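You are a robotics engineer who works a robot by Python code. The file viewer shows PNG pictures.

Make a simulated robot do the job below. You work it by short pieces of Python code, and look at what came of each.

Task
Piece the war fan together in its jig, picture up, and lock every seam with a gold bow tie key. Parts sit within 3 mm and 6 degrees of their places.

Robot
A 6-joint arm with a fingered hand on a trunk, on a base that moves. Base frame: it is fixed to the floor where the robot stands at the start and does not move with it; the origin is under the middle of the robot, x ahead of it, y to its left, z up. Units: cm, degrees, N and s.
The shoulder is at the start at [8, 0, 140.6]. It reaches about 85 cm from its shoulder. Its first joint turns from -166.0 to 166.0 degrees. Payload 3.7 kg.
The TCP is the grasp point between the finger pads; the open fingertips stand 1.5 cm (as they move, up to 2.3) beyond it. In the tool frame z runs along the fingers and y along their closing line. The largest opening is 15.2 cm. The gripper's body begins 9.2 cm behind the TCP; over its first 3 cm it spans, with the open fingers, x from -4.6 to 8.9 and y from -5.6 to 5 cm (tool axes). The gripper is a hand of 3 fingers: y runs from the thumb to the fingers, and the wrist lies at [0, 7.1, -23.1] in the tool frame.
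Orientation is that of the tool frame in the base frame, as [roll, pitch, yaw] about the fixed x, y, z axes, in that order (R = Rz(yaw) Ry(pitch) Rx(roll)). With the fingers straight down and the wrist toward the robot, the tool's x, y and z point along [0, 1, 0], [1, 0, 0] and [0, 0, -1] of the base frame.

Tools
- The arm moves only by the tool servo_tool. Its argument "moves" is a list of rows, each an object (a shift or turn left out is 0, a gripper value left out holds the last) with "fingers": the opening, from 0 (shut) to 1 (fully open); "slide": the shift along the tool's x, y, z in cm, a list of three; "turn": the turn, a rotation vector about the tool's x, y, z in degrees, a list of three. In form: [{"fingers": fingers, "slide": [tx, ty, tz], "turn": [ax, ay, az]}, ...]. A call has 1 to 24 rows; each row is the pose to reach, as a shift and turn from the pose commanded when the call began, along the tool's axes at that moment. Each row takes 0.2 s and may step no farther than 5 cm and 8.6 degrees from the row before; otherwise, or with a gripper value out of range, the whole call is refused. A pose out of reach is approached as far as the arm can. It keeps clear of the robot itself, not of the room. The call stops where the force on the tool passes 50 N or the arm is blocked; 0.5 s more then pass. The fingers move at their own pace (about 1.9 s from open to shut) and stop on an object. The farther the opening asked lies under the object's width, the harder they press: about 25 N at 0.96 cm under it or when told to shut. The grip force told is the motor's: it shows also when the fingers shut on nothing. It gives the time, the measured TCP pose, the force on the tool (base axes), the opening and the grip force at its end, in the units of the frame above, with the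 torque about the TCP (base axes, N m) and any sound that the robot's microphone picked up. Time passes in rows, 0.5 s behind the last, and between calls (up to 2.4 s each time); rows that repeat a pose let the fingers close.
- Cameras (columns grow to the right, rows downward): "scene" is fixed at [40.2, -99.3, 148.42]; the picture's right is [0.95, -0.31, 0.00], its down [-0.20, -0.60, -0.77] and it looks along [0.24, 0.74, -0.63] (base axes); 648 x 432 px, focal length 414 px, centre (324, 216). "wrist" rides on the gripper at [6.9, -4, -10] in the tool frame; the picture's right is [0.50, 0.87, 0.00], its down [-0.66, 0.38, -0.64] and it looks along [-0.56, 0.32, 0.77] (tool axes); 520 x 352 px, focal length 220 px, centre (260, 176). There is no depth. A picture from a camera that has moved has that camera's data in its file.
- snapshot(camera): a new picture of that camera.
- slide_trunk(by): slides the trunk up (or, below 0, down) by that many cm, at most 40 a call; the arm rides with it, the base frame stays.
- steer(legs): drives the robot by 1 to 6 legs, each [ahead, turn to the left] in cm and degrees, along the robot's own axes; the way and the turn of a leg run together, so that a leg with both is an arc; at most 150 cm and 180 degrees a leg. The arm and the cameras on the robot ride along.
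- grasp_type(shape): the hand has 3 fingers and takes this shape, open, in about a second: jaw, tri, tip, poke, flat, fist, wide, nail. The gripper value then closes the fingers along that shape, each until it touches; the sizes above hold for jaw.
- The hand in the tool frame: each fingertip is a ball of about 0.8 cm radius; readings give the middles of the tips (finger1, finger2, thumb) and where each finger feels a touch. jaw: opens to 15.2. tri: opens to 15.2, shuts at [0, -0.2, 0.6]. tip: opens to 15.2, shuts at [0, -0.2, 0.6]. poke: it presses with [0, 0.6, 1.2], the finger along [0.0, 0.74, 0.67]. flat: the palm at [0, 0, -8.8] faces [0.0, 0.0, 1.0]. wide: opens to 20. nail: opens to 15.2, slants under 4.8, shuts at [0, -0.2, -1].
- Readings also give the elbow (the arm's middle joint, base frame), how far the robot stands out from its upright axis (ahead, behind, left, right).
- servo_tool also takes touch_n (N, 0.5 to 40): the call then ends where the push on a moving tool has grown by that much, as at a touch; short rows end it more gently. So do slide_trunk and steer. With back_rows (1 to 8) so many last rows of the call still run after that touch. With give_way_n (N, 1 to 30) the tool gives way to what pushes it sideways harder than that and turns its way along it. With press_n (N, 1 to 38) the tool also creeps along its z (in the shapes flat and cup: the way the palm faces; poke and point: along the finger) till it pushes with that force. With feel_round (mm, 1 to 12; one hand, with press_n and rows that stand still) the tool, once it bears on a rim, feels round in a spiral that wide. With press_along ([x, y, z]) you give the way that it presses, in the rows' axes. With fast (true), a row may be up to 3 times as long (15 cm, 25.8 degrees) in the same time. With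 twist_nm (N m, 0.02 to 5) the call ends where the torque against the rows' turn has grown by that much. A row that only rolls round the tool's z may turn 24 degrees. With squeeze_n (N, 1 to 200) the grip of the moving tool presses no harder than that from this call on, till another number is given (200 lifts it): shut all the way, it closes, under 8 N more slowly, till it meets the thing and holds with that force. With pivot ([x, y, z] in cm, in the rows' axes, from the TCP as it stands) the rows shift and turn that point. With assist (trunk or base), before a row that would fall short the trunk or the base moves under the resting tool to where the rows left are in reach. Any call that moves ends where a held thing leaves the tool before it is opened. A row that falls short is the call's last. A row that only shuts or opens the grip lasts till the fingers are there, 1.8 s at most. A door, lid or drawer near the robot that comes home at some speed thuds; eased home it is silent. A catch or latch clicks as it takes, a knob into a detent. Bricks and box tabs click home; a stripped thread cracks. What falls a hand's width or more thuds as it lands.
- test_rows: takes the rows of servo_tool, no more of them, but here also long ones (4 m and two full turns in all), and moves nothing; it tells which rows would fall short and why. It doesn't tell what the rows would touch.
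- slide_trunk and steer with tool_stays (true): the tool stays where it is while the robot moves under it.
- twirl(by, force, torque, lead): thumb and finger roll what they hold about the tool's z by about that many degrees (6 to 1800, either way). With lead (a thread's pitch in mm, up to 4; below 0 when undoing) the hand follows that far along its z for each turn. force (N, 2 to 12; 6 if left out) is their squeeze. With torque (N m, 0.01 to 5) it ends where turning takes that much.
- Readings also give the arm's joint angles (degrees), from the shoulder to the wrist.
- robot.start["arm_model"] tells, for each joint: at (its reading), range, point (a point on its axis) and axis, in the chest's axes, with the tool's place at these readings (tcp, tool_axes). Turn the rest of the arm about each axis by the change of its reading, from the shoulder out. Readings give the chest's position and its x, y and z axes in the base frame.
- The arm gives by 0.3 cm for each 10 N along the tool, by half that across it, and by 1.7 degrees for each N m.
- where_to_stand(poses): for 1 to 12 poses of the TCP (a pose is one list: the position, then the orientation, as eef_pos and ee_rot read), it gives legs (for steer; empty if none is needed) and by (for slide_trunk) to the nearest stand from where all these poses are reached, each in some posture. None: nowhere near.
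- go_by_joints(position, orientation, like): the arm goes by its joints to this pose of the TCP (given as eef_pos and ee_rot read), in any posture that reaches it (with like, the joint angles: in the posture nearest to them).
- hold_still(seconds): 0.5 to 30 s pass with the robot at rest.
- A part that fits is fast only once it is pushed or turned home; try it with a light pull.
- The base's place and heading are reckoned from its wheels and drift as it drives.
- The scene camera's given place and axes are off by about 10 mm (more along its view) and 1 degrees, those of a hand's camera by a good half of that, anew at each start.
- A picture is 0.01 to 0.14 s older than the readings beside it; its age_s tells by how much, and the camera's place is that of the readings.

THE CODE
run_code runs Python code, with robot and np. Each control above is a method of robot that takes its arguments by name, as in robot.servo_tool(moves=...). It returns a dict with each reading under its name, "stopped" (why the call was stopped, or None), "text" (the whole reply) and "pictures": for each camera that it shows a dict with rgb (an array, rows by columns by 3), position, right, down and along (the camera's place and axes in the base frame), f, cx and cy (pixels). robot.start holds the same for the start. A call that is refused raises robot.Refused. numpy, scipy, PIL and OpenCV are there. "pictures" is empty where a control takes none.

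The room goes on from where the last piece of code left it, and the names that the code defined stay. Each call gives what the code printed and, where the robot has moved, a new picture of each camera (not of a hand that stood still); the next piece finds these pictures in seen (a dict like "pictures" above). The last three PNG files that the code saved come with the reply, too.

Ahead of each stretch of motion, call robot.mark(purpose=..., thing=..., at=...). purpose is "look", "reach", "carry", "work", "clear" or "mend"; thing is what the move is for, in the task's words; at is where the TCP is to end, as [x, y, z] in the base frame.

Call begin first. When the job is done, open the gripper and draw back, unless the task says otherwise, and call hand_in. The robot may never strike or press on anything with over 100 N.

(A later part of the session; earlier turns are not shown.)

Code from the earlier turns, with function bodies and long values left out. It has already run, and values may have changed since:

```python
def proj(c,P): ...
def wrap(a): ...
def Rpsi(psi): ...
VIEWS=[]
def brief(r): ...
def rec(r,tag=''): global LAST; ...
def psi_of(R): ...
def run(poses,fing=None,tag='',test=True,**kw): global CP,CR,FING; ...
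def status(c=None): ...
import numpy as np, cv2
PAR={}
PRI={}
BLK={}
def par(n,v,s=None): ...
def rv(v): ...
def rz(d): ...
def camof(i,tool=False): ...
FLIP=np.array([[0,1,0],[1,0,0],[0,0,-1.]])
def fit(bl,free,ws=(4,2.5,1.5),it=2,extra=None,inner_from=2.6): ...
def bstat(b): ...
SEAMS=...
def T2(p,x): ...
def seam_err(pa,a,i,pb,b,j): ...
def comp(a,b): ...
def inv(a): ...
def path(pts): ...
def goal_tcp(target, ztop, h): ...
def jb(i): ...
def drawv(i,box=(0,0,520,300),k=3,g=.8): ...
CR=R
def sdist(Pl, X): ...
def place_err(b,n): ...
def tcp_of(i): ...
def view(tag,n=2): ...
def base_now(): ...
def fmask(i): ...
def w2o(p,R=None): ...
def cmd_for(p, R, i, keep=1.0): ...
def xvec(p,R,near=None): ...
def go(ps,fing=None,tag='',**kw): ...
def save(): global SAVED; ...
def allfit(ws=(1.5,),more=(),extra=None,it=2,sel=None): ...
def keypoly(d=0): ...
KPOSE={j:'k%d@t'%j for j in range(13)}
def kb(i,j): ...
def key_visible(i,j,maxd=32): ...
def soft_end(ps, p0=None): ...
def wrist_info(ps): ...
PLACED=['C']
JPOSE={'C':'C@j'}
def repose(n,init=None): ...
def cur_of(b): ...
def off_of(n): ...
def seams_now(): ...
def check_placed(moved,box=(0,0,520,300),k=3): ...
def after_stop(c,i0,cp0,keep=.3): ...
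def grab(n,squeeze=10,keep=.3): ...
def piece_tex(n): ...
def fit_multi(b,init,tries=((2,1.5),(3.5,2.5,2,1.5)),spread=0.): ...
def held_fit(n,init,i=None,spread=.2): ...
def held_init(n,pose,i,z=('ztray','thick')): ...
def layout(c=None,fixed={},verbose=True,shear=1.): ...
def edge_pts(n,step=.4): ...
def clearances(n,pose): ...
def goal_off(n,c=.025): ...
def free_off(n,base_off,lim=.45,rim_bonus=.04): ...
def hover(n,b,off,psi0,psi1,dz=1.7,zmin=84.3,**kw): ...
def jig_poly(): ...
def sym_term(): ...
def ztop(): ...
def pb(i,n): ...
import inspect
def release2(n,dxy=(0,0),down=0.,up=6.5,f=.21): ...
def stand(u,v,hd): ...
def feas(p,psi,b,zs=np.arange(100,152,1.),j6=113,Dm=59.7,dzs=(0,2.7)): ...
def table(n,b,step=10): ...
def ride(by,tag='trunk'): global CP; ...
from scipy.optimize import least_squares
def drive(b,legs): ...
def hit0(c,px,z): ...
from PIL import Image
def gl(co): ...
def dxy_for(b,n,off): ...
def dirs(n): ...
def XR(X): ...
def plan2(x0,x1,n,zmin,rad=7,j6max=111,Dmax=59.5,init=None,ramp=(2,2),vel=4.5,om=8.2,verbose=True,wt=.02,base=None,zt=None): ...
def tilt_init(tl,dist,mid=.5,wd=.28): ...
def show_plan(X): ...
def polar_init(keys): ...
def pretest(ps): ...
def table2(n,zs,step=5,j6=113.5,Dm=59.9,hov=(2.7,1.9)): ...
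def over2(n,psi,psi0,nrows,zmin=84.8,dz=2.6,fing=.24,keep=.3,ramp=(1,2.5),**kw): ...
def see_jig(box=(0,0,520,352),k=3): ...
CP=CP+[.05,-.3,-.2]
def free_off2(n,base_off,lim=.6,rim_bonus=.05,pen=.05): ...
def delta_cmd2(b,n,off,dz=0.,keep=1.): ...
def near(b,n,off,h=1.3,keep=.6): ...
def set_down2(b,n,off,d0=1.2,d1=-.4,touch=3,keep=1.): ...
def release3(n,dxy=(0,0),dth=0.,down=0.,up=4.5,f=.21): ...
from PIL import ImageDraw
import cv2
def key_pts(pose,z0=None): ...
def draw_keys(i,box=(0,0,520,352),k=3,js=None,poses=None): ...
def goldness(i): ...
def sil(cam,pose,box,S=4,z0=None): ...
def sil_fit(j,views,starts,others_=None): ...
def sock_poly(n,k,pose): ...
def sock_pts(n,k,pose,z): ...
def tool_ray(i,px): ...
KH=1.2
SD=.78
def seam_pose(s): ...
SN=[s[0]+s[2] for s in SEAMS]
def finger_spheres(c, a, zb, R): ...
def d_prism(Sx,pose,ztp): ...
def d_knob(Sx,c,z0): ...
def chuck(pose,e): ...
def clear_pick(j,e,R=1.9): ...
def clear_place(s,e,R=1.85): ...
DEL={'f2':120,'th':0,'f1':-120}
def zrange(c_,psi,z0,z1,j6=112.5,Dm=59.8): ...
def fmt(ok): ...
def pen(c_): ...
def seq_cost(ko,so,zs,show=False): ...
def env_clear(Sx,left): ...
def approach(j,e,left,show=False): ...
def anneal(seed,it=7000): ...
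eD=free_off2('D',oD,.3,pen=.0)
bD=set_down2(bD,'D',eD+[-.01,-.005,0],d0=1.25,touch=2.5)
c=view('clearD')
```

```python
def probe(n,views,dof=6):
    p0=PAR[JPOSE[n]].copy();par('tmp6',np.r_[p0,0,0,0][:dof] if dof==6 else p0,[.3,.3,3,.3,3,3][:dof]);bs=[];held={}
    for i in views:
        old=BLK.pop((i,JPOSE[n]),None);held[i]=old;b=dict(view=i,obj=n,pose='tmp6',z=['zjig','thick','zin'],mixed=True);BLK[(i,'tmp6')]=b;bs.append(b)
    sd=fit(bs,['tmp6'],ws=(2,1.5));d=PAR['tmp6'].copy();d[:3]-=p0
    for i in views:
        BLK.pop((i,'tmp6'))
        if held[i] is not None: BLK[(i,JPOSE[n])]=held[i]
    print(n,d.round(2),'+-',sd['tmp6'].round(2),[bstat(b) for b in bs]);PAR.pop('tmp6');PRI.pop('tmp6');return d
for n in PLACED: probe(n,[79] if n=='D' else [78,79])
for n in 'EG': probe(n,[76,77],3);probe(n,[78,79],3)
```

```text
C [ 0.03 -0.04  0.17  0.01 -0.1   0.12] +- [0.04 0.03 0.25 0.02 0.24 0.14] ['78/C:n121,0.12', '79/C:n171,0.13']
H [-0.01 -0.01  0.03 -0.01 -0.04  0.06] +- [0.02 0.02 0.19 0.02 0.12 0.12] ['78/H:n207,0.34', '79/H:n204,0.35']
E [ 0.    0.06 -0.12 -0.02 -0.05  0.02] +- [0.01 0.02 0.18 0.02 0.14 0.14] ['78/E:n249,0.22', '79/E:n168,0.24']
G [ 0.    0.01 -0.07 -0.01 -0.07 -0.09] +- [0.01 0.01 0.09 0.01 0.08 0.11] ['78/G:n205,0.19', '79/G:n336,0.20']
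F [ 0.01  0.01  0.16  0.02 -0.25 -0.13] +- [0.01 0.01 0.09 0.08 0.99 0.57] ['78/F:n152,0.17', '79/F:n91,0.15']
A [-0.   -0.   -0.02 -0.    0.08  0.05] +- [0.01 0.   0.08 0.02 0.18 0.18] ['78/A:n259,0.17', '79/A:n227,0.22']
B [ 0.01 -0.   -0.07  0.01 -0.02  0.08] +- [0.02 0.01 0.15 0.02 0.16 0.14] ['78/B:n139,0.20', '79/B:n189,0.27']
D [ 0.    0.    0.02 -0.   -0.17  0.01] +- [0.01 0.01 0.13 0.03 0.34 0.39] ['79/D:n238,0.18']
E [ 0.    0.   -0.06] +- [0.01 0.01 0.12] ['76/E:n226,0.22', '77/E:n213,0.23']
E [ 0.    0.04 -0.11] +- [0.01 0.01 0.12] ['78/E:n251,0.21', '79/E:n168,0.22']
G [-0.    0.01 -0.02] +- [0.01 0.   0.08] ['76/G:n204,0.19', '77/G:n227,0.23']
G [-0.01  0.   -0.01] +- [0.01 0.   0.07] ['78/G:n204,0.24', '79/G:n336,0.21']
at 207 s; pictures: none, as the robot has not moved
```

```python
def renew(n,views):
    old=JPOSE[n];repose(n)
    for i in views: BLK.pop((i,old),None)
    fit([pb(i,n) for i in views],[JPOSE[n]],ws=(2,1.5))
renew('E',[78,79]);allfit();FAN=layout();seams_now();save()
KLEFT=list(KPOSE);KIN={}
def frac(R): return round(2*(R-.8)/15.1,3)
def key_goal(j,e,fn,x=(0,0,0),dz=0.):
    c0,a=chuck(PAR[KPOSE[j]],e);ea=np.array([np.cos(np.radians(a)),np.sin(np.radians(a))]);eb=np.array([-ea[1],ea[0]])
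    psi=a+x[2]*20-DEL[fn];return np.r_[c0+ea*x[0]+eb*x[1],PAR['ztray'][0]+KH+.6+dz],Rpsi(psi)
def phi_psi(p,R):
    b=base_now()[0];az=np.degrees(np.arctan2(*(p[:2]-T2(b,[8,0]))[::-1]));return az+(psi_of(R)-az)%360
def xv(p,R): x=xvec(p,R,phi_psi(p,R));x[4:]=0;return x
def nrows(x0,x1,extra=1.5,vel=3.9,om=7.2): return int(np.ceil(max(np.linalg.norm(x1[:3]-x0[:3])/vel,abs(x1[3]-x0[3])/om)+extra))
def over_key(j,e,fn,x=(0,0,0,2.0),keep=0.,dz=1.75,**kw):
    g,Rg=key_goal(j,e,fn,x,dz);p,R=cmd_for(g,Rg,len(VIEWS)-1,keep);x0,x1=xv(CP,CR),xv(p,R)
    ps,X=plan2(x0,x1,kw.pop('n',None) or nrows(x0,x1),84.7,ramp=(1.2,2.6),j6max=112.3,Dmax=59.7,**kw);ps[-1]=(p,R);ps=soft_end(ps)
    if not pretest(ps): show_plan(X);raise RuntimeError('short')
    robot.mark(purpose='reach',thing='gold bow tie key',at=list(w2o(g-[0,0,dz])))
    r=go(ps,frac(x[3]),tag='overK%d'%j);c=view('overK%d'%j);status(c);return c
robot.mark(purpose='reach',thing='gold bow tie key',at=list(w2o(key_goal(12,1,'f1')[0])))
r=rec(robot.grasp_type(shape='tip'),'tip');brief(r)
xK=approach(12,1,KLEFT,True);c=over_key(12,1,'f1',xK)
draw_keys(c['i'],(100,20,420,260),4,KLEFT).save('a.png')
```

```text
gap,clear [0.08  0.085]
seams (gap,shear,angle): HC[ 0.02 -0.06 -0.23] HE[0.16 0.01 0.03] EG[ 0.07  0.   -0.31] GF[ 0.03 -0.05 -0.1 ] FA[ 0.07 -0.03  1.24] AB[ 0.17  0.01 -1.  ] BH[ 0.16 -0.02  0.05] HD[ 0.17 -0.05 -0.42] BD[ 0.17 -0.05 -0.16] AD[ 0.12  0.   -1.57] FD[ 0.06 -0.12 -0.27] GD[ 0.08 -0.06 -0.12] ED[ 0.11 -0.01 -0.2 ]
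off place: C[-0.02 -0.05 -0.18] H[-0.05 -0.01  0.02] E[0.   0.05 0.07] G[-0.01  0.04  0.04] F[ 0.01  0.11 -0.09] A[0.12 0.03 1.16] B[ 0.01 -0.07  0.01] D[ 0.02  0.02 -0.19]
t 207.6 pos [91.71, 6.86, 87.86] rot [-180.0, 0.1, -70.6] F [-1.0, 0.2, -0.2] T [-0.02, -0.01, 0.01] w 14.48 gf 0.1 stop None
  tips [[7.16, 4.08, 0.71], [-7.24, 4.1, 0.67], [0.01, -7.96, 0.68]] q [0.6, 28.6, 0.0, 76.4, 14.7, -67.6, 157.8] chest [31.47, 6.2, 135.9]
key 12 end 1 shift [-0. -0.] turn 0.0 R 2.1 {12: 0.49}
plan2 n12 cost 6.2 step 3.7/1.7 Dmax 51.9 j6 77 j7 -158..-124 el 104 tilt 0 z 82.1-87.9
every row is in reach
t 210.7 pos [70.95, -27.45, 82.16] rot [180.0, 0.0, -90.2] F [0.2, 0.5, 0.5] T [0.01, 0.03, 0.01] w 2.45 gf 0.1 stop None
  tips [[1.82, 1.04, 0.6], [-1.78, 0.98, 0.54], [-0.01, -2.27, 0.73]] q [52.5, 20.2, 0.0, 77.7, 32.4, -74.2, 124.2] chest [31.46, 6.18, 135.9]
  view 80 camTCP [ 71.   -27.43  82.03] [179.91   0.06 -90.26] cmd [ 71.24 -27.44  82.08] [180.     0.   -90.36]
at 211 s; pictures: scene, wrist, a.png
```

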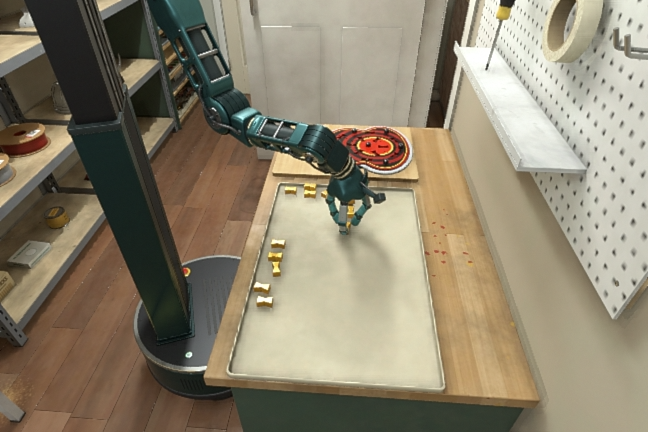

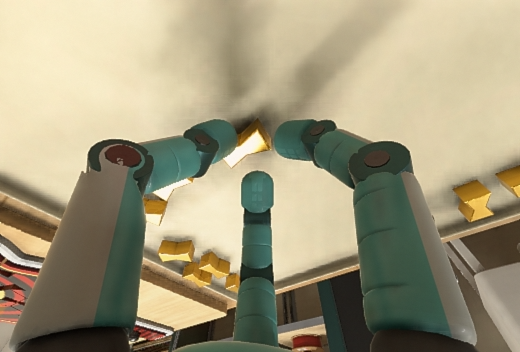

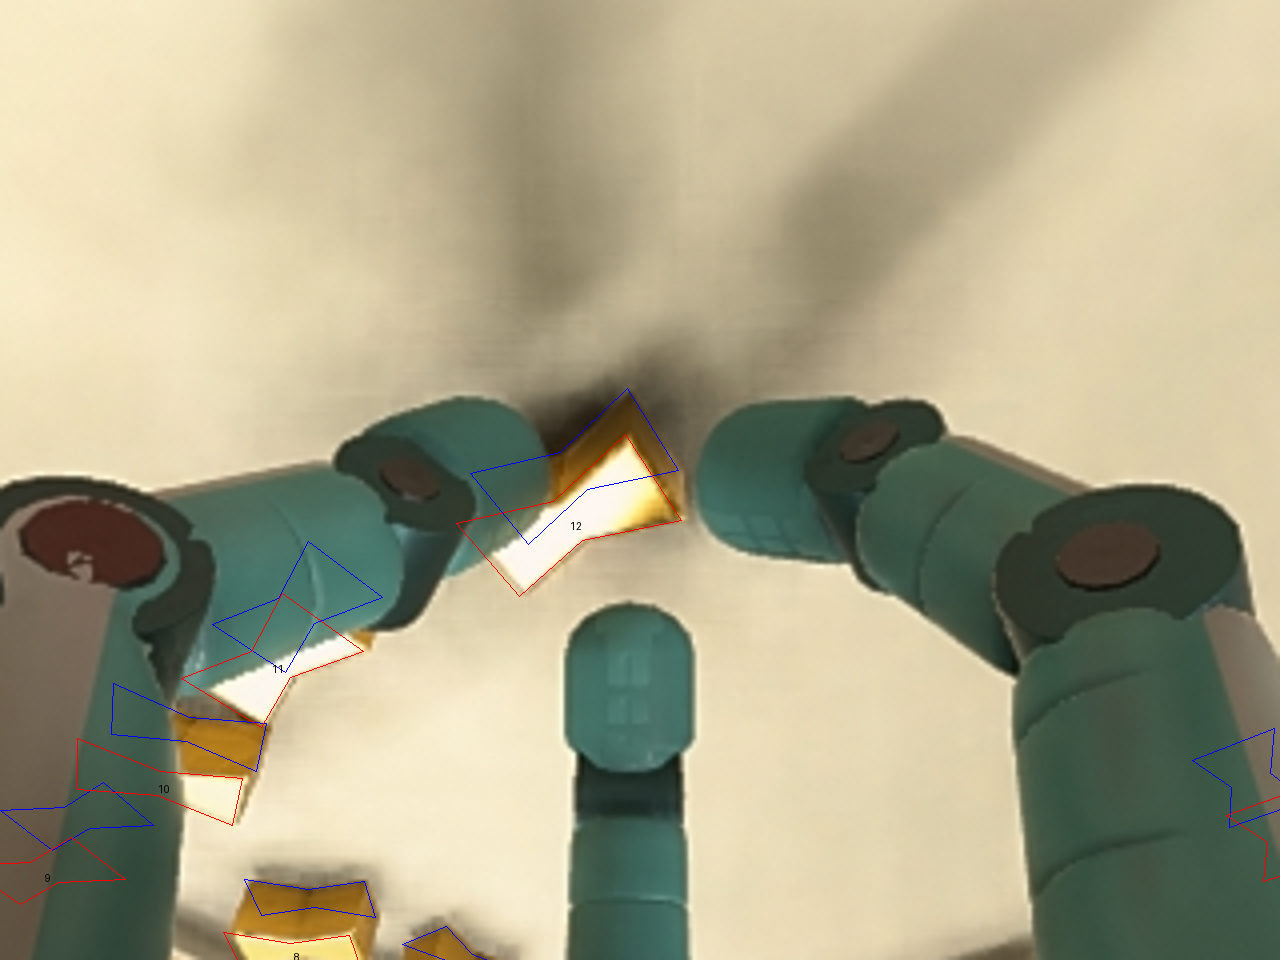

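```python
def look_key(j,ws=(3,2,1.5)):
    i=len(VIEWS)-1;tcp_of(i);js=[k for k in KLEFT if key_visible(i,k,30) or k==j];bs=[kb(i,k) for k in js]
    for b in bs: b['off']=True
    sd=fit(bs,['v%d'%i]+[KPOSE[j]],ws=ws);print('view',PAR['v%d'%i].round(2),[(k,bstat(b)) for k,b in zip(js,bs)],PAR[KPOSE[j]].round(2));return bs
for j in KPOSE: PRI[KPOSE[j]]=(PAR[KPOSE[j]].copy(),np.array([.05,.05,1.5]))
print(PAR[KPOSE[12]].round(2));bs=look_key(12);drawv(80,(180,80,340,220),7).save('a.png')
```

```text
[ 71.56 -26.82  59.22]
view [ 0.14 -0.16  0.15  0.04 -0.03  0.13] [(3, '80/K:n41,0.48'), (6, '80/K:n36,0.40'), (8, '80/K:n35,0.28'), (12, '80/K:n27,0.30')] [ 71.58 -26.88  59.45]
at 211 s; pictures: a.png
```

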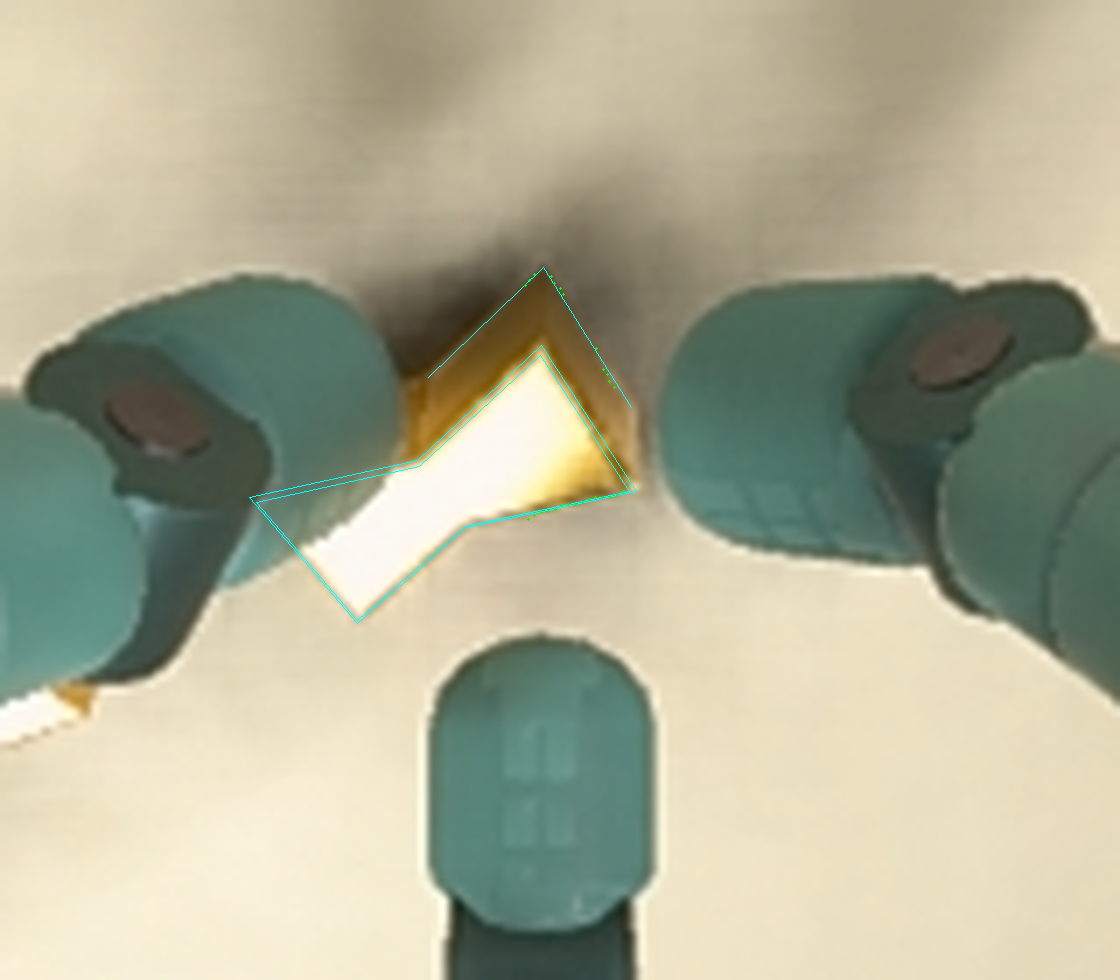

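```python
def grab_key(j,e,fn,x=(0,0,0,2.),keep=.5,squeeze=8,rows=3):
    i=len(VIEWS)-1;g,Rg=key_goal(j,e,fn,x);p,R=cmd_for(g,Rg,i,keep);cp0=CP.copy()
    r=run(path([(p+[0,0,1.15],R,2),(p,R,3)]),tag='downK%d'%j,touch_n=2.5)
    if r['stopped']:
        c=view('downK');status(c);print(r.get('touch'));return None
    r=run([(CP,CR)]*rows,fing=0,tag='closeK%d'%j,squeeze_n=squeeze);c=view('closeK%d'%j);status(c);print(r.get('touch'));return c
c=grab_key(12,1,'f1',xK)
draw_keys(c['i'],(180,80,340,240),7,[12]).save('a.png')
```

```text
t 213.4 pos [71.23, -27.5, 80.41] rot [180.0, -0.1, -90.2] F [0.4, 0.4, 0.4] T [-0.03, -0.01, -0.01] w 0.81 gf 7.6 stop None
  tips [[1.11, 0.62, 0.66], [-1.2, 0.72, 0.62], [-0.04, -1.17, 0.54]] q [52.2, 20.4, 0.0, 73.7, 32.9, -70.9, 122.2] chest [31.46, 6.18, 135.9]
  view 81 camTCP [ 71.17 -27.47  80.38] [179.95  -0.06 -90.25] cmd [ 71.31 -27.41  80.29] [-179.97   -0.05  -90.26]
[[0.62, 0.44, 0.61], [-0.76, 0.35, 0.61], [-0.09, -0.57, 0.6]]
at 213 s; pictures: scene, wrist, a.png
```

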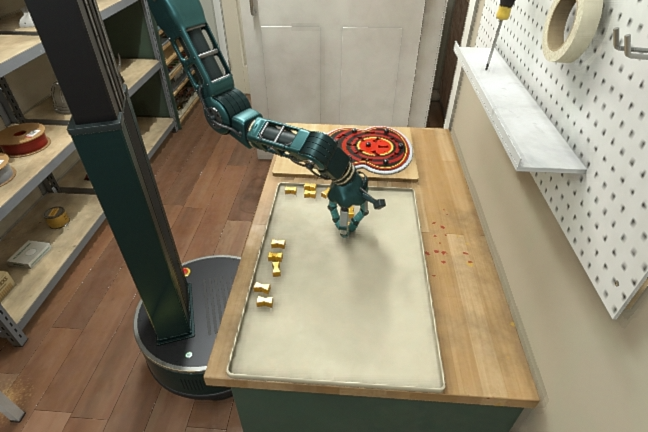

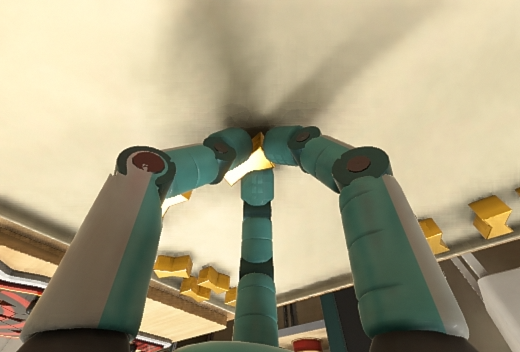

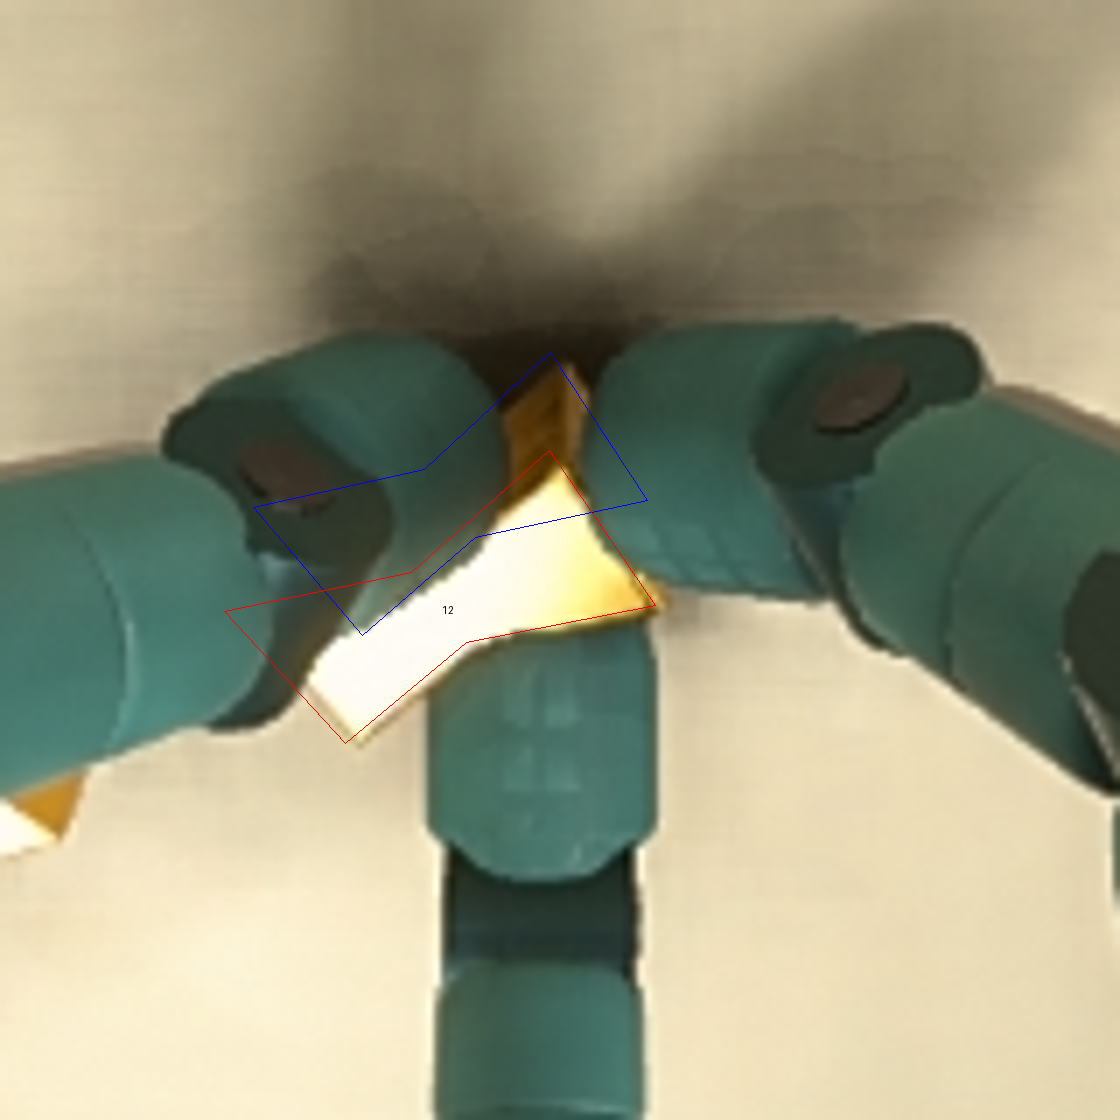

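```python
from scipy.ndimage import map_coordinates,binary_dilation,gaussian_filter1d
def near_mask(i):
    v=VIEWS[i]
    if 'nearm' not in v:
        a=v['rgb'].astype(float);m=(a[...,1]>a[...,0]+4)&(a[...,2]>a[...,0]*.8);m=cv2.morphologyEx(m.astype(np.uint8),cv2.MORPH_CLOSE,np.ones((3,3),np.uint8))>0
        far=np.zeros_like(m);far[166:,238:277]=True;full=m.copy();m=m&~far
        m|=(fmask(i)>0)&~binary_dilation(far,iterations=2)&((np.abs(np.arange(520)-257)>45)[None]);v['nearm']=m;v['allm']=full|m
    return v['nearm']
def kedges(Rk,tk,cam):
    # visible edges of a key whose top centre is tk, axes Rk: (A,B,inside point,kind); kind 0 silhouette, 1 top/side, 2 bottom
    Q=keypoly();H_=PAR['key'][3];ch=PAR['key'][4];c=Rk.T@(cam['position']-tk);n=len(Q);nr=[];vis=[]
    for a in range(n):
        d=Q[(a+1)%n]-Q[a];nn=np.array([d[1],-d[0]])/np.linalg.norm(d);nr.append(nn);vis.append((c[:2]-Q[a])@nn>0)
    E=[]
    for a in range(n):
        A,B,nn=Q[a],Q[(a+1)%n],nr[a];ins=(A+B)/2-nn*.3;t=(c[:2]-A)@nn/c[2]
        if not vis[a]:
            if t<-1: E.append((np.r_[A-nn*ch,0],np.r_[B-nn*ch,0],np.r_[ins,0],0))
            else: E.append((np.r_[A,-ch],np.r_[B,-ch],np.r_[ins,-ch],0))
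        else:
            if t*H_>.17: E.append((np.r_[A-nn*ch/2,-ch/2],np.r_[B-nn*ch/2,-ch/2],np.r_[ins,-ch/2],1))
            if t*H_>.17 or t<.03: E.append((np.r_[A,-H_+ch],np.r_[B,-H_+ch],np.r_[ins,-H_+ch],2) if t*H_>.17 else (np.r_[A,-ch],np.r_[B,-ch],np.r_[ins,-ch],0))
        if vis[a]!=vis[a-1] and abs(A[0])>1: E.append((np.r_[A,-ch],np.r_[A,-H_+ch],np.r_[A*.5,-H_/2],0))
    return [(Rk@A+tk,Rk@B+tk,Rk@I+tk,k) for A,B,I,k in E]
def kmeasure(i,Rk,tk,w,zcut=None,mask=None,kinds=(0,1,2)):
    cam=camof(i);img=VIEWS[i]['rgb'].astype(float);m=near_mask(i) if mask is None else mask;out=[];ts=np.arange(-w-1.5,w+1.51,.25);Q=keypoly()
    for A,B,I,kd in kedges(Rk,tk,cam):
        if kd not in kinds: continue
        qa,qb,qi=proj(cam,np.array([A,B,I]));L=np.linalg.norm(qb-qa)
        if L<5: continue
        d=(qb-qa)/L;nn=np.array([d[1],-d[0]]);nn*=-np.sign((qi-qa)@nn)
        for s in np.arange(2,L-1.5,1.)/L:
            X=A+(B-A)*s
            if zcut is not None and X[2]<zcut: continue
            Y=(X+(cam['position']-X)*np.linspace(.015,.2,14)[:,None]-tk)@Rk
            if ((Y[:,2]<-.03)&(sdist(Q,Y[:,:2])>.03)).any(): continue
            q=proj(cam,X);P_=q+ts[:,None]*nn
            if P_.min()<1 or P_[:,0].max()>518 or P_[:,1].max()>350 or m[P_[:,1].astype(int),P_[:,0].astype(int)][np.abs(ts)<=min(w,1.5)+.8].any(): continue
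            pr=np.array([map_coordinates(img[...,c_],[P_[:,1]-.5,P_[:,0]-.5],order=1) for c_ in range(3)]);y=.35*pr[0]+.65*pr[1];ych=(pr[0]+pr[1])/2-pr[2]
            g1=-gaussian_filter1d(y,2,order=1)*4;g2=-gaussian_filter1d(ych,2,order=1)*4;g=g1 if kd==1 or g1.max()>.6*g2.max() else g2
            gg=np.where(np.abs(ts)<=w,g,-1);k=gg.argmax()
            if gg[k]<9 or abs(ts[k])>=w-.01 or m[int(P_[k,1]),int(P_[k,0])]: continue
            ci=pr[:,max(k-5,0)]
            if not(ci[0]>50 and ci[1]>.5*ci[0] and ci[0]>=ci[1]-3): continue
            den=g[k-1]-2*g[k]+g[k+1];off=ts[k]+(.25*.5*(g[k-1]-g[k+1])/den if den<0 else 0)
            off-=.25*(ci.min()>225)+.1
            out.append((Rk.T@(X-tk),q+off*nn,nn,kd))
    return out
def hpose(i,h):
    t,Rt=tcp_of(i);return Rt@rv([h[4],h[5],0])@FLIP@rz(h[2]),t+Rt@np.array([h[0],h[1],h[3]])
def kfit(i,h0,sig=(.3,.3,6,.05,1.,1.),ws=(3,2,1.5,1.2),pose=hpose,prior=None,**kw):
    h=np.array(h0,float);pr=h.copy() if prior is None else np.array(prior,float);sig=np.array(sig);cam=camof(i)
    for w in ws:
        M=kmeasure(i,*pose(i,h),w,**kw)
        if len(M)<8: return h,M,9,np.ones(6)*9
        X=np.array([m[0] for m in M]);q=np.array([m[1] for m in M]);nn=np.array([m[2] for m in M])
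        def res(v): Rk,tk=pose(i,v);return np.r_[((proj(cam,X@Rk.T+tk)-q)*nn).sum(1)/.5,(v-pr)/sig]
        s=least_squares(res,h,loss='soft_l1');h=s.x
    r_=res(h)[:len(M)]*.5;return h,M,float(np.sqrt(np.mean(r_**2))),np.sqrt(np.diag(np.linalg.inv(s.jac.T@s.jac)))
def kdraw(i,Rk,tk,M,box=None,k=10,seam=None):
    cam=camof(i);q0=proj(cam,tk);box=box or (int(q0[0]-55),int(q0[1]-55),int(q0[0]+55),int(q0[1]+45))
    im=Image.fromarray(VIEWS[i]['rgb']).crop(box).resize(((box[2]-box[0])*k,(box[3]-box[1])*k),Image.BICUBIC).point(lambda x:255*(x/255)**.75);d=ImageDraw.Draw(im);f_=lambda X:[tuple(x) for x in (proj(cam,X)-box[:2])*k]
    if seam is not None:
        a,i_,b,j_=SEAMS[seam]
        for n,kk in ((a,i_),(b,j_)): d.line(f_(sock_pts(n,kk,PAR[JPOSE[n]],ztop())),fill=(0,255,255))
    for A,B,I,kd in kedges(Rk,tk,cam): d.line(f_(np.array([A,B])),fill=[(255,0,255),(255,0,0),(0,0,255)][kd])
    for m in M: x,y=(m[1]-box[:2])*k;d.ellipse([x-1.5,y-1.5,x+1.5,y+1.5],fill=(0,255,0))
    return im
i=81;tcp_of(i);bs=[kb(i,k) for k in KLEFT if k!=12 and key_visible(i,k,30)]
for b in bs: b['off']=True
fit(bs,['v%d'%i],ws=(3,2,1.5));print(PAR['v81'].round(2),[bstat(b) for b in bs])
h0=held_init('K',KPOSE[12],i,('ztray','key'));print(h0.round(2))
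h,M,rms,sd=kfit(i,h0,sig=(.3,.3,6,.1,1,1),ws=(3.5,3,2,1.5,1.2));print(h.round(2),len(M),rms,sd.round(3));kdraw(i,*hpose(i,h),M).save('a.png')
```

```text
[ 0.14 -0.1   0.11  0.09  0.02  0.05] ['81/K:n47,0.34', '81/K:n35,0.36', '81/K:n34,0.23']
[  -0.86   -0.41 -119.97    0.39    0.      0.  ]
[  -0.82   -0.36 -121.53    0.44    2.11    1.36] 85 0.32503355209346807 [0.038 0.018 0.519 0.049 0.528 0.837]
at 213 s; pictures: a.png
```

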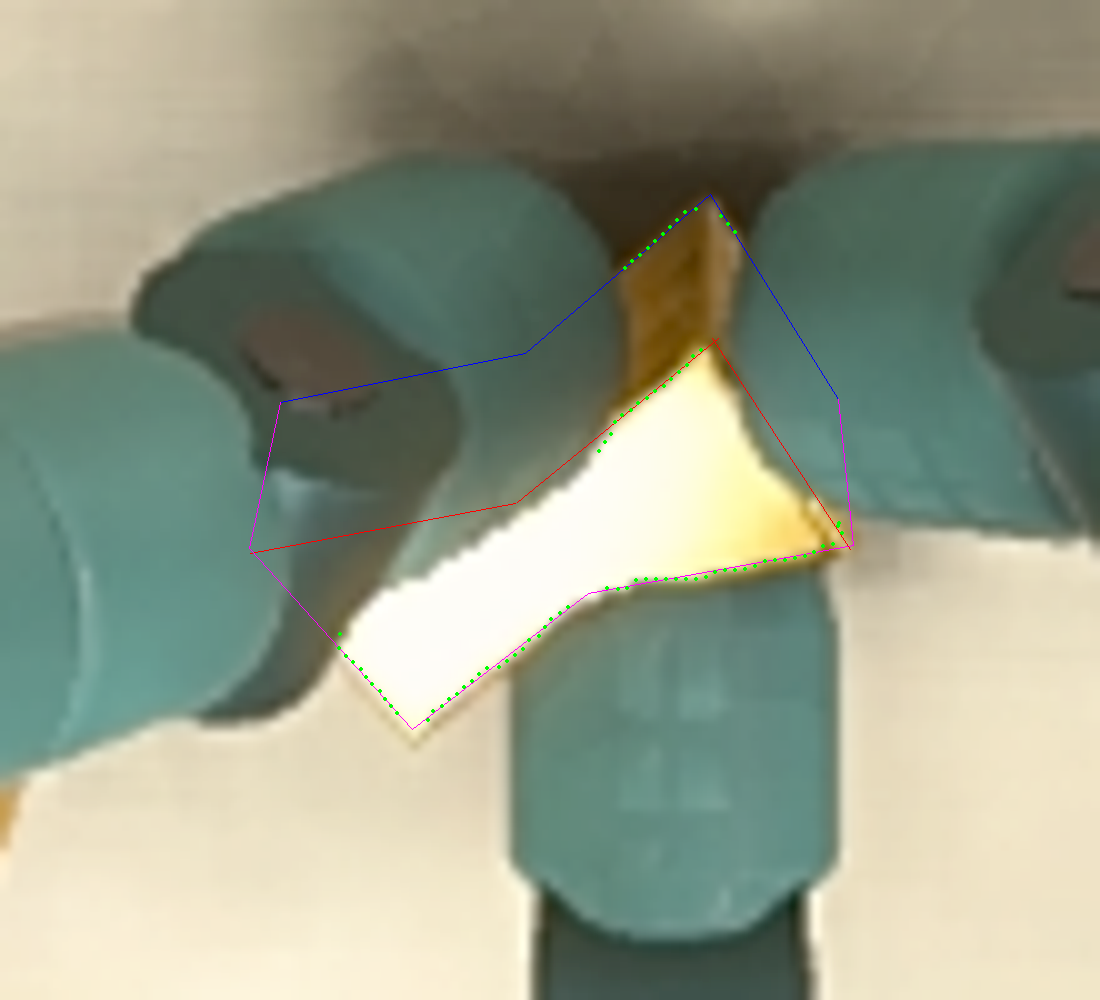

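```python
def kedges(Rk,tk,cam,bright=True):
    Q=keypoly();H_=PAR['key'][3];ch=KCH;c=Rk.T@(cam['position']-tk);n=len(Q);nr=[];vis=[]
    for a in range(n):
        d=Q[(a+1)%n]-Q[a];nn=np.array([d[1],-d[0]])/np.linalg.norm(d);nr.append(nn);vis.append((c[:2]-Q[a])@nn>0)
    E=[]
    for a in range(n):
        A,B,nn=Q[a],Q[(a+1)%n],nr[a];ins=(A+B)/2-nn*.3;t=(c[:2]-A)@nn/c[2]
        if not vis[a] or t<.03:
            if t<-1 or bright: E.append((np.r_[A-nn*ch,0],np.r_[B-nn*ch,0],np.r_[ins,0],0))
            else: E.append((np.r_[A,-ch],np.r_[B,-ch],np.r_[ins,-ch],0))
        elif t*H_>.17:
            E.append((np.r_[A-nn*ch,0],np.r_[B-nn*ch,0],np.r_[ins,0],1) if bright else (np.r_[A-nn*ch/2,-ch/2],np.r_[B-nn*ch/2,-ch/2],np.r_[ins,-ch/2],1))
            E.append((np.r_[A,-H_+ch],np.r_[B,-H_+ch],np.r_[ins,-H_+ch],2))
        if vis[a]!=vis[a-1] and abs(A[0])>1: E.append((np.r_[A,-ch],np.r_[A,-H_+ch],np.r_[A*.5,-H_/2],2))
    return [(Rk@A+tk,Rk@B+tk,Rk@I+tk,k) for A,B,I,k in E]
KCH=.05
h,M,rms,sd=kfit(81,h0,sig=(.3,.3,6,.1,1,1),ws=(3.5,3,2,1.5,1.2));print(h.round(2),len(M),rms,sd.round(3))
h,M,rms,sd=kfit(81,h0,sig=(.3,.3,6,.1,.1,.1),ws=(3.5,3,2,1.5,1.2));print(h.round(2),len(M),rms,sd.round(3))
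def key_target(s,flip): T=seam_pose(s);T[2]+=180*flip;return T
def carry_key(j,s,flip,h,gap=.3,keep=0.,**kw):
    T=key_target(s,flip);hh=h.copy();hh[4:]=0;g,Rg=goal_tcp(T,ztop()+gap+PAR['key'][3],hh);p,R=cmd_for(g,Rg,len(VIEWS)-1,keep)
    x0,x1=xv(CP+[0,0,2.1],CR),xv(p+[0,0,1.5],R)
    ps,X=plan2(x0,x1,kw.pop('n',None) or nrows(x0,x1),85.1,ramp=(2,1.2),j6max=112.3,Dmax=59.7,rad=3,**kw);ps[-1]=(p+[0,0,1.5],R)
    ps=[(CP+[0,0,.7],CR),(CP+[0,0,2.1],CR)]+ps+[(p+[0,0,.6],R),(p,R)]
    if not pretest(ps): show_plan(X);raise RuntimeError('short')
    robot.mark(purpose='carry',thing='gold bow tie key',at=list(w2o(g-[0,0,gap+.4])))
    r=go(ps,tag='carryK%d'%j);c=view('hoverK%d'%j);status(c);print(r.get('touch'));return c
KLEFT.remove(12);hK=h;sK=SN.index('AD');c=carry_key(12,sK,1,hK)
Image.fromarray(VIEWS[c['i']]['rgb']).crop((180,80,340,240)).resize((1120,1120),Image.BICUBIC).save('a.png')
```

```text
[  -0.8    -0.39 -120.09    0.36    0.52    1.74] 92 0.42354379020109306 [0.032 0.016 0.378 0.045 0.476 0.618]
[  -0.76   -0.39 -120.7     0.35    0.03    0.02] 91 0.44593024040320045 [0.04  0.016 0.288 0.049 0.107 0.102]
plan2 n11 cost 6.8 step 3.6/3.7 Dmax 55.9 j6 81 j7 -132..-125 el 105 tilt 0 z 82.4-86.5
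every row is in reach
t 216.9 pos [92.33, 1.16, 83.08] rot [-179.9, 0.0, -52.0] F [-0.1, 0.0, 0.2] T [0.02, 0.01, 0.01] w 0.83 gf 7.8 stop None
  tips [[1.11, 0.62, 0.66], [-1.2, 0.72, 0.62], [-0.04, -1.17, 0.54]] q [9.7, 34.2, 0.0, 56.0, 32.4, -65.1, 123.7] chest [31.5, 6.18, 135.9]
  view 82 camTCP [92.41  1.17 83.19] [-179.92    0.02  -51.94] cmd [92.34  1.43 83.03] [180.     0.   -51.84]
[[0.56, 0.34, 0.63], [-0.8, 0.28, 0.54], [-0.18, -0.71, 0.59]]
at 217 s; pictures: scene, wrist, a.png
```

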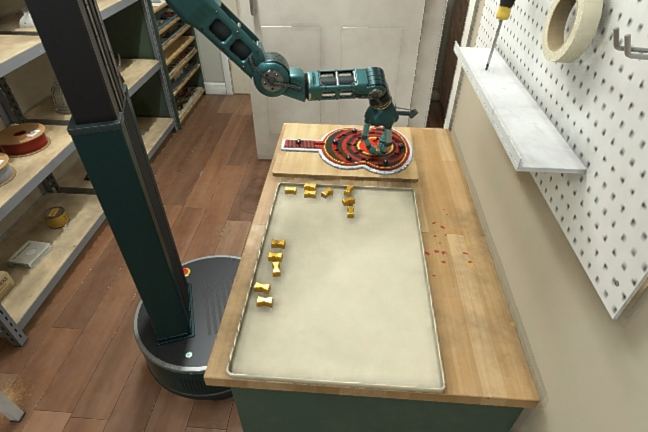

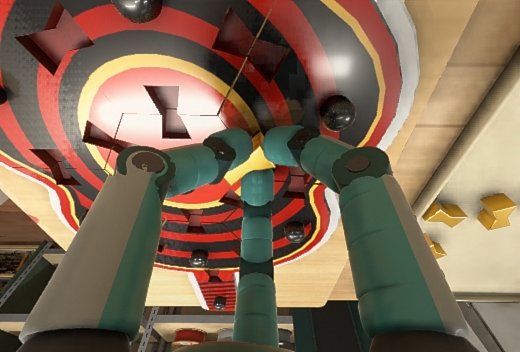

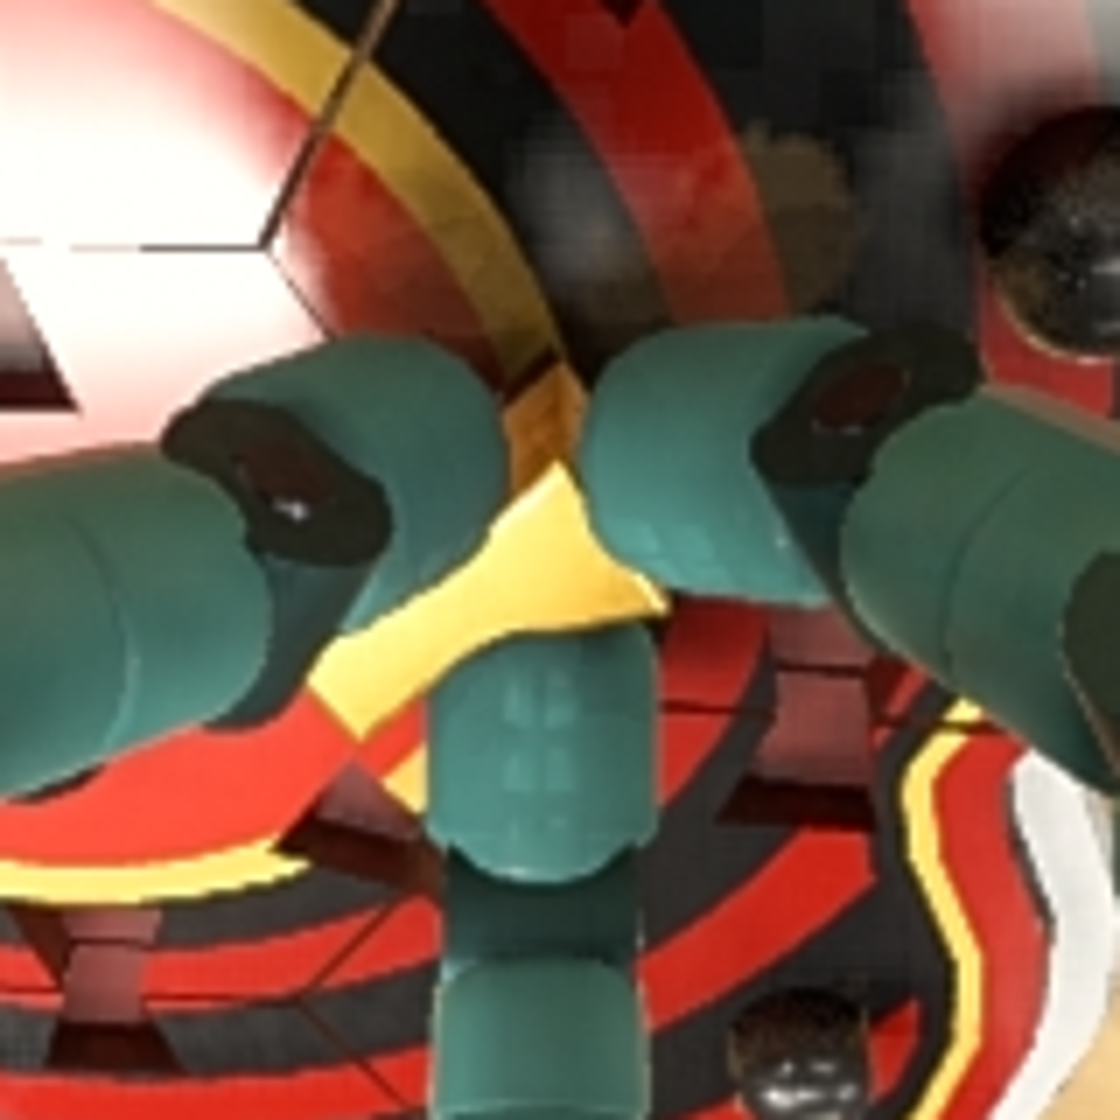

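```python
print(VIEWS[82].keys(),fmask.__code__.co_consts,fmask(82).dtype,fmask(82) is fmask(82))
src=inspect.getsource(kmeasure)
src=src.replace("            if zcut is not None","            if TIPS is not None and (np.linalg.norm(TIPS-X,axis=1)<.98).any(): continue\n            if zcut is not None").replace("    for A,B,I,kd in kedges(Rk,tk,cam):","    TIPS=VIEWS[i].get('tips');TIPS=None if TIPS is None else tcp_of(i)[0]+TIPS@tcp_of(i)[1].T\n    for A,B,I,kd in kedges(Rk,tk,cam):")
KMSRC=src;exec(src)
VIEWS[81]['tips']=VIEWS[82]['tips']=np.array(LAST['fingertips'])
h1,M,rms,sd=kfit(81,h0,sig=(.3,.3,6,.1,.1,.1),ws=(3.5,3,2,1.5,1.2));print(h1.round(2),len(M),rms,sd.round(3))
h2,M,rms,sd=kfit(82,h1,sig=(.3,.3,6,.1,.7,.7));print(h2.round(2),len(M),rms,sd.round(3));kdraw(82,*hpose(82,h2),M,seam=sK).save('a.png')
```

```text
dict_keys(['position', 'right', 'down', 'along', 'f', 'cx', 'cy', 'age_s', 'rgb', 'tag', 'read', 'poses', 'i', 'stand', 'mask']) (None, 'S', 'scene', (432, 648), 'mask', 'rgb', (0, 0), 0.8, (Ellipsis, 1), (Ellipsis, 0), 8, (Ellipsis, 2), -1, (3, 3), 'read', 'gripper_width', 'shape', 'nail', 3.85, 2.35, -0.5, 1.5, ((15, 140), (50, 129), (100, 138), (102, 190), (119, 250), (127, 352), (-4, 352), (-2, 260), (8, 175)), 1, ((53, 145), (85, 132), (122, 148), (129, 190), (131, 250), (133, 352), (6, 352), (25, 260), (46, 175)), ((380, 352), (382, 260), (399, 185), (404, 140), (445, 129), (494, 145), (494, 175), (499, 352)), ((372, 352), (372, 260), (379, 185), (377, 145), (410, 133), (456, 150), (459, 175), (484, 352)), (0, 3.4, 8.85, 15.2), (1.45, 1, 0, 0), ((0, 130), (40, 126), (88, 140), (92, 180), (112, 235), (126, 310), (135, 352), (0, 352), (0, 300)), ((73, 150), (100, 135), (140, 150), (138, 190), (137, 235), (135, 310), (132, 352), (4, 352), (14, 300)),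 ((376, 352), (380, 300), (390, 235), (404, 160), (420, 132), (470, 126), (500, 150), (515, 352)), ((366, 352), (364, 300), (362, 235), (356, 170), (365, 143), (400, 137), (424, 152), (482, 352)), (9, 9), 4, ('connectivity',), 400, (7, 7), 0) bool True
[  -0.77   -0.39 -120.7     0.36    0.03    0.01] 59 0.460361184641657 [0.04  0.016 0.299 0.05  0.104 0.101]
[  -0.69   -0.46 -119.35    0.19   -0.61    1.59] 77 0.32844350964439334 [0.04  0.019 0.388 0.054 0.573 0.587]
at 217 s; pictures: a.png
```

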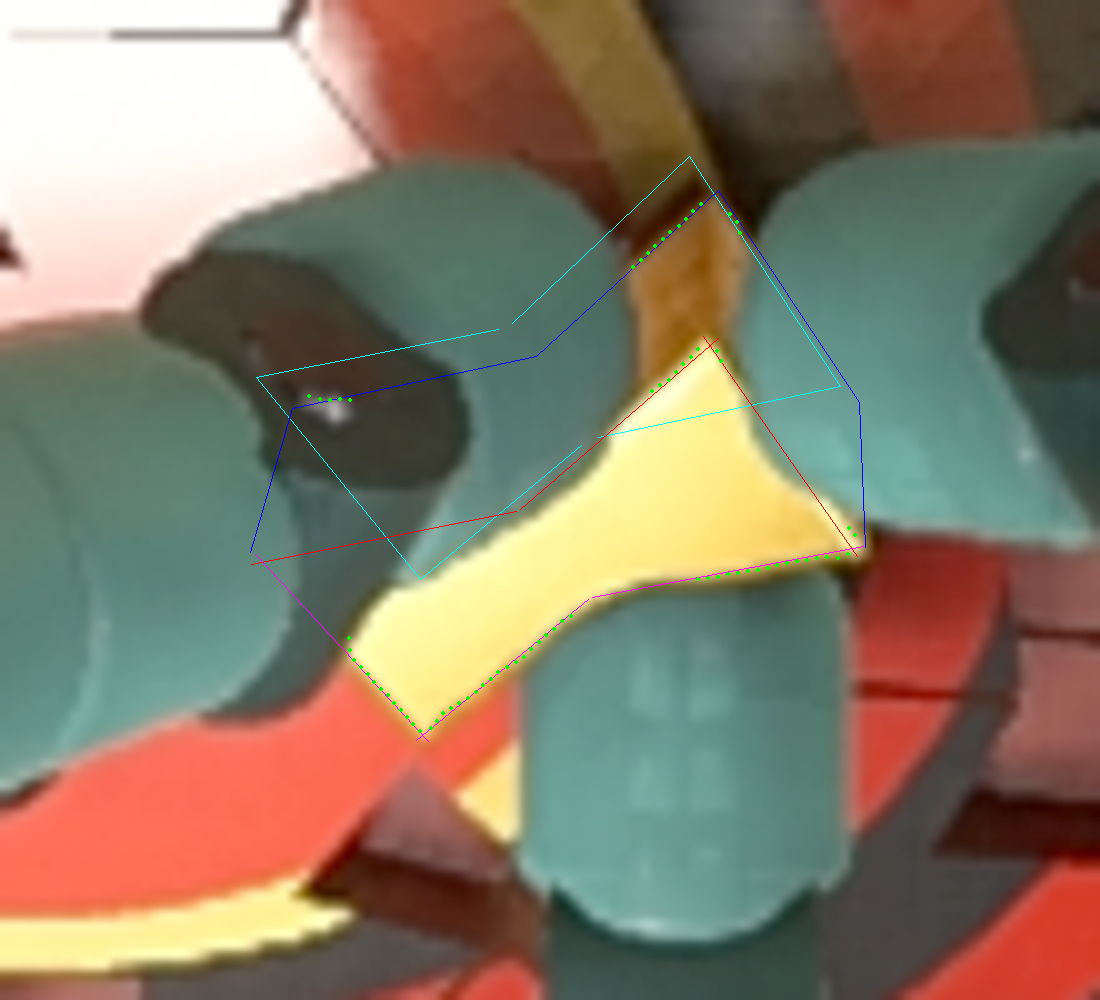

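```python
from scipy.ndimage import binary_fill_holes
def near_mask(i):
    v=VIEWS[i]
    if 'nearm2' not in v:
        a=v['rgb'].astype(float);m=(a[...,1]>a[...,0]+3)&(a[...,2]>a[...,0]*.8);m=cv2.morphologyEx(m.astype(np.uint8),cv2.MORPH_CLOSE,np.ones((3,3),np.uint8))>0
        far=np.zeros_like(m);far[166:,240:275]=True;m=m&~far;fm=v.setdefault('mask0',fmask(i).copy())>0
        gold=binary_dilation((a[...,0]>110)&(a[...,1]>.55*a[...,0])&(a[...,0]>a[...,1]),iterations=1);gold=cv2.morphologyEx(gold.astype(np.uint8),cv2.MORPH_OPEN,np.ones((7,7),np.uint8))>0
        core=cv2.erode(fm.astype(np.uint8),np.ones((9,9),np.uint8))>0
        m|=core&~binary_dilation(far,iterations=3)&~binary_dilation(gold,iterations=1)&((np.abs(np.arange(520)-257)>22)[None]);v['nearm2']=binary_fill_holes(m)
    return v['nearm2']
def kfit(i,h0,sig=(.3,.3,6,.04,.7,.7),ws=(3,2,1.5,1.2),pose=hpose,prior=None,**kw):
    h=np.r_[h0,0,0].astype(float);pr=np.r_[h0 if prior is None else prior,.15,0];sig=np.r_[sig,.4,.25];cam=camof(i)
    for w in ws:
        M=kmeasure(i,*pose(i,h[:-2]),w,**kw)
        if len(M)<8: return h[:-2],M,9,np.ones(6)*9
        X=np.array([m[0] for m in M]);q=np.array([m[1] for m in M]);nn=np.array([m[2] for m in M]);kd=np.array([m[3] for m in M])
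        def res(v): Rk,tk=pose(i,v[:-2]);return np.r_[(((proj(cam,X@Rk.T+tk)-q)*nn).sum(1)+np.where(kd==2,v[-1],v[-2]))/.5,(v-pr)/sig]
        s=least_squares(res,h,loss='soft_l1');h=s.x
    r_=res(h)[:len(M)]*.5;kfit.dil=h[-2:];return h[:-2],M,float(np.sqrt(np.mean(r_**2))),np.sqrt(np.diag(np.linalg.inv(s.jac.T@s.jac)))[:-2]
def mask_keys(i,extra=()):
    v=VIEWS[i];m=v.setdefault('mask0',fmask(i).copy()).copy();cam=camof(i);box=np.array([0,0,520,352]);km=np.zeros((352,520))
    for P_,z0 in [(seam_pose(s),ztop()-SD) for s in KIN]+list(extra):
        if ((key_pts(P_,z0)[1]-cam['position'])@cam['along']).min()>2: km+=sil(cam,P_,box,1,z0)
    v['mask']=m|binary_dilation(km>.2,iterations=3)
def reg_fan(i,extra=(),ws=(4,3,2,1.5)):
    tcp_of(i);near_mask(i);mask_keys(i,extra);bs=[jb(i)]+[pb(i,m) for m in PLACED];sd=fit(bs,['v%d'%i],ws=ws)
    print('view',i,PAR['v%d'%i].round(2),' '.join('%s%d/%.2f'%(b['obj'],len(b['I']),float(bstat(b).split(',')[1])) for b in bs if len(b['I'])>5));return bs
def key_err(i,h,s,flip,show=True):
    Rk,tk=hpose(i,h);bot=tk-Rk[:,2]*PAR['key'][3];cur=np.r_[bot[:2],np.degrees(np.arctan2(Rk[1,0]-Rk[0,1],Rk[0,0]+Rk[1,1]))];T=key_target(s,flip);e=comp(inv(T),cur);e[2]=wrap(e[2])
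    if show: print('  key bottom: along %.2f across %.2f turn %.1f height %.2f tilt'%(*e,bot[2]-ztop()),np.degrees(Rk[:2,2]).round(1),'play %.2f'%play(cur,s))
    return cur,bot[2]-ztop()
def sock_outline(s):
    a,i_,b,j_=SEAMS[s];A=sock_pts(a,i_,PAR[JPOSE[a]],0)[:,:2];B=sock_pts(b,j_,PAR[JPOSE[b]],0)[:,:2];P_=np.r_[A,B]
    return P_ if np.sum(P_[:,0]*np.roll(P_[:,1],-1)-P_[:,1]*np.roll(P_[:,0],-1))>0 else P_[::-1]
def play(pose,s):
    Q=keypoly();X=np.concatenate([Q[a]+(Q[(a+1)%6]-Q[a])*np.linspace(0,1,12)[:,None] for a in range(6)]);return sdist(sock_outline(s),T2(pose,X)).min()
print({SN[s]:round(float(play(seam_pose(s),s)),3) for s in range(13)})
h1,M,rms,sd=kfit(81,h0,sig=(.3,.3,6,.04,.1,.1),ws=(3.5,3,2,1.5,1.2));print(h1.round(2),len(M),rms,sd.round(3),kfit.dil)
h2,M,rms,sd=kfit(82,h1);print(h2.round(2),len(M),rms,sd.round(3),kfit.dil)
reg_fan(82,[(seam_pose(sK),ztop()+.4)]);key_err(82,h2,sK,1);kdraw(82,*hpose(82,h2),M,seam=sK).save('a.png')
```

```text
{'HC': 0.02, 'HE': 0.069, 'EG': 0.066, 'GF': 0.032, 'FA': 0.049, 'AB': 0.063, 'BH': 0.063, 'HD': 0.053, 'BD': 0.05, 'AD': 0.066, 'FD': 0.021, 'GD': 0.053, 'ED': 0.073}
[  -0.78   -0.39 -120.84    0.39    0.03    0.  ] 58 0.44524800811871185 [0.031 0.013 0.376 0.037 0.107 0.1  ] [0.09851807 0.14377295]
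[  -0.79   -0.4  -120.41    0.4     0.26    0.85] 60 0.30899104779772096 [0.03  0.014 0.506 0.039 0.563 0.841] [0.54863377 0.0686254 ]
view 82 [ 0.03  0.03 -0.11  0.01  0.01 -0.1 ] J110/0.20 C101/0.19 H191/0.33 E93/0.34 G236/0.22 F273/0.32 A154/0.24 B227/0.35 D151/0.22
  key bottom: along -0.22 across -0.07 turn 0.1 height 0.30 tilt [-0.8  0.4] play -0.13
at 217 s; pictures: a.png
```

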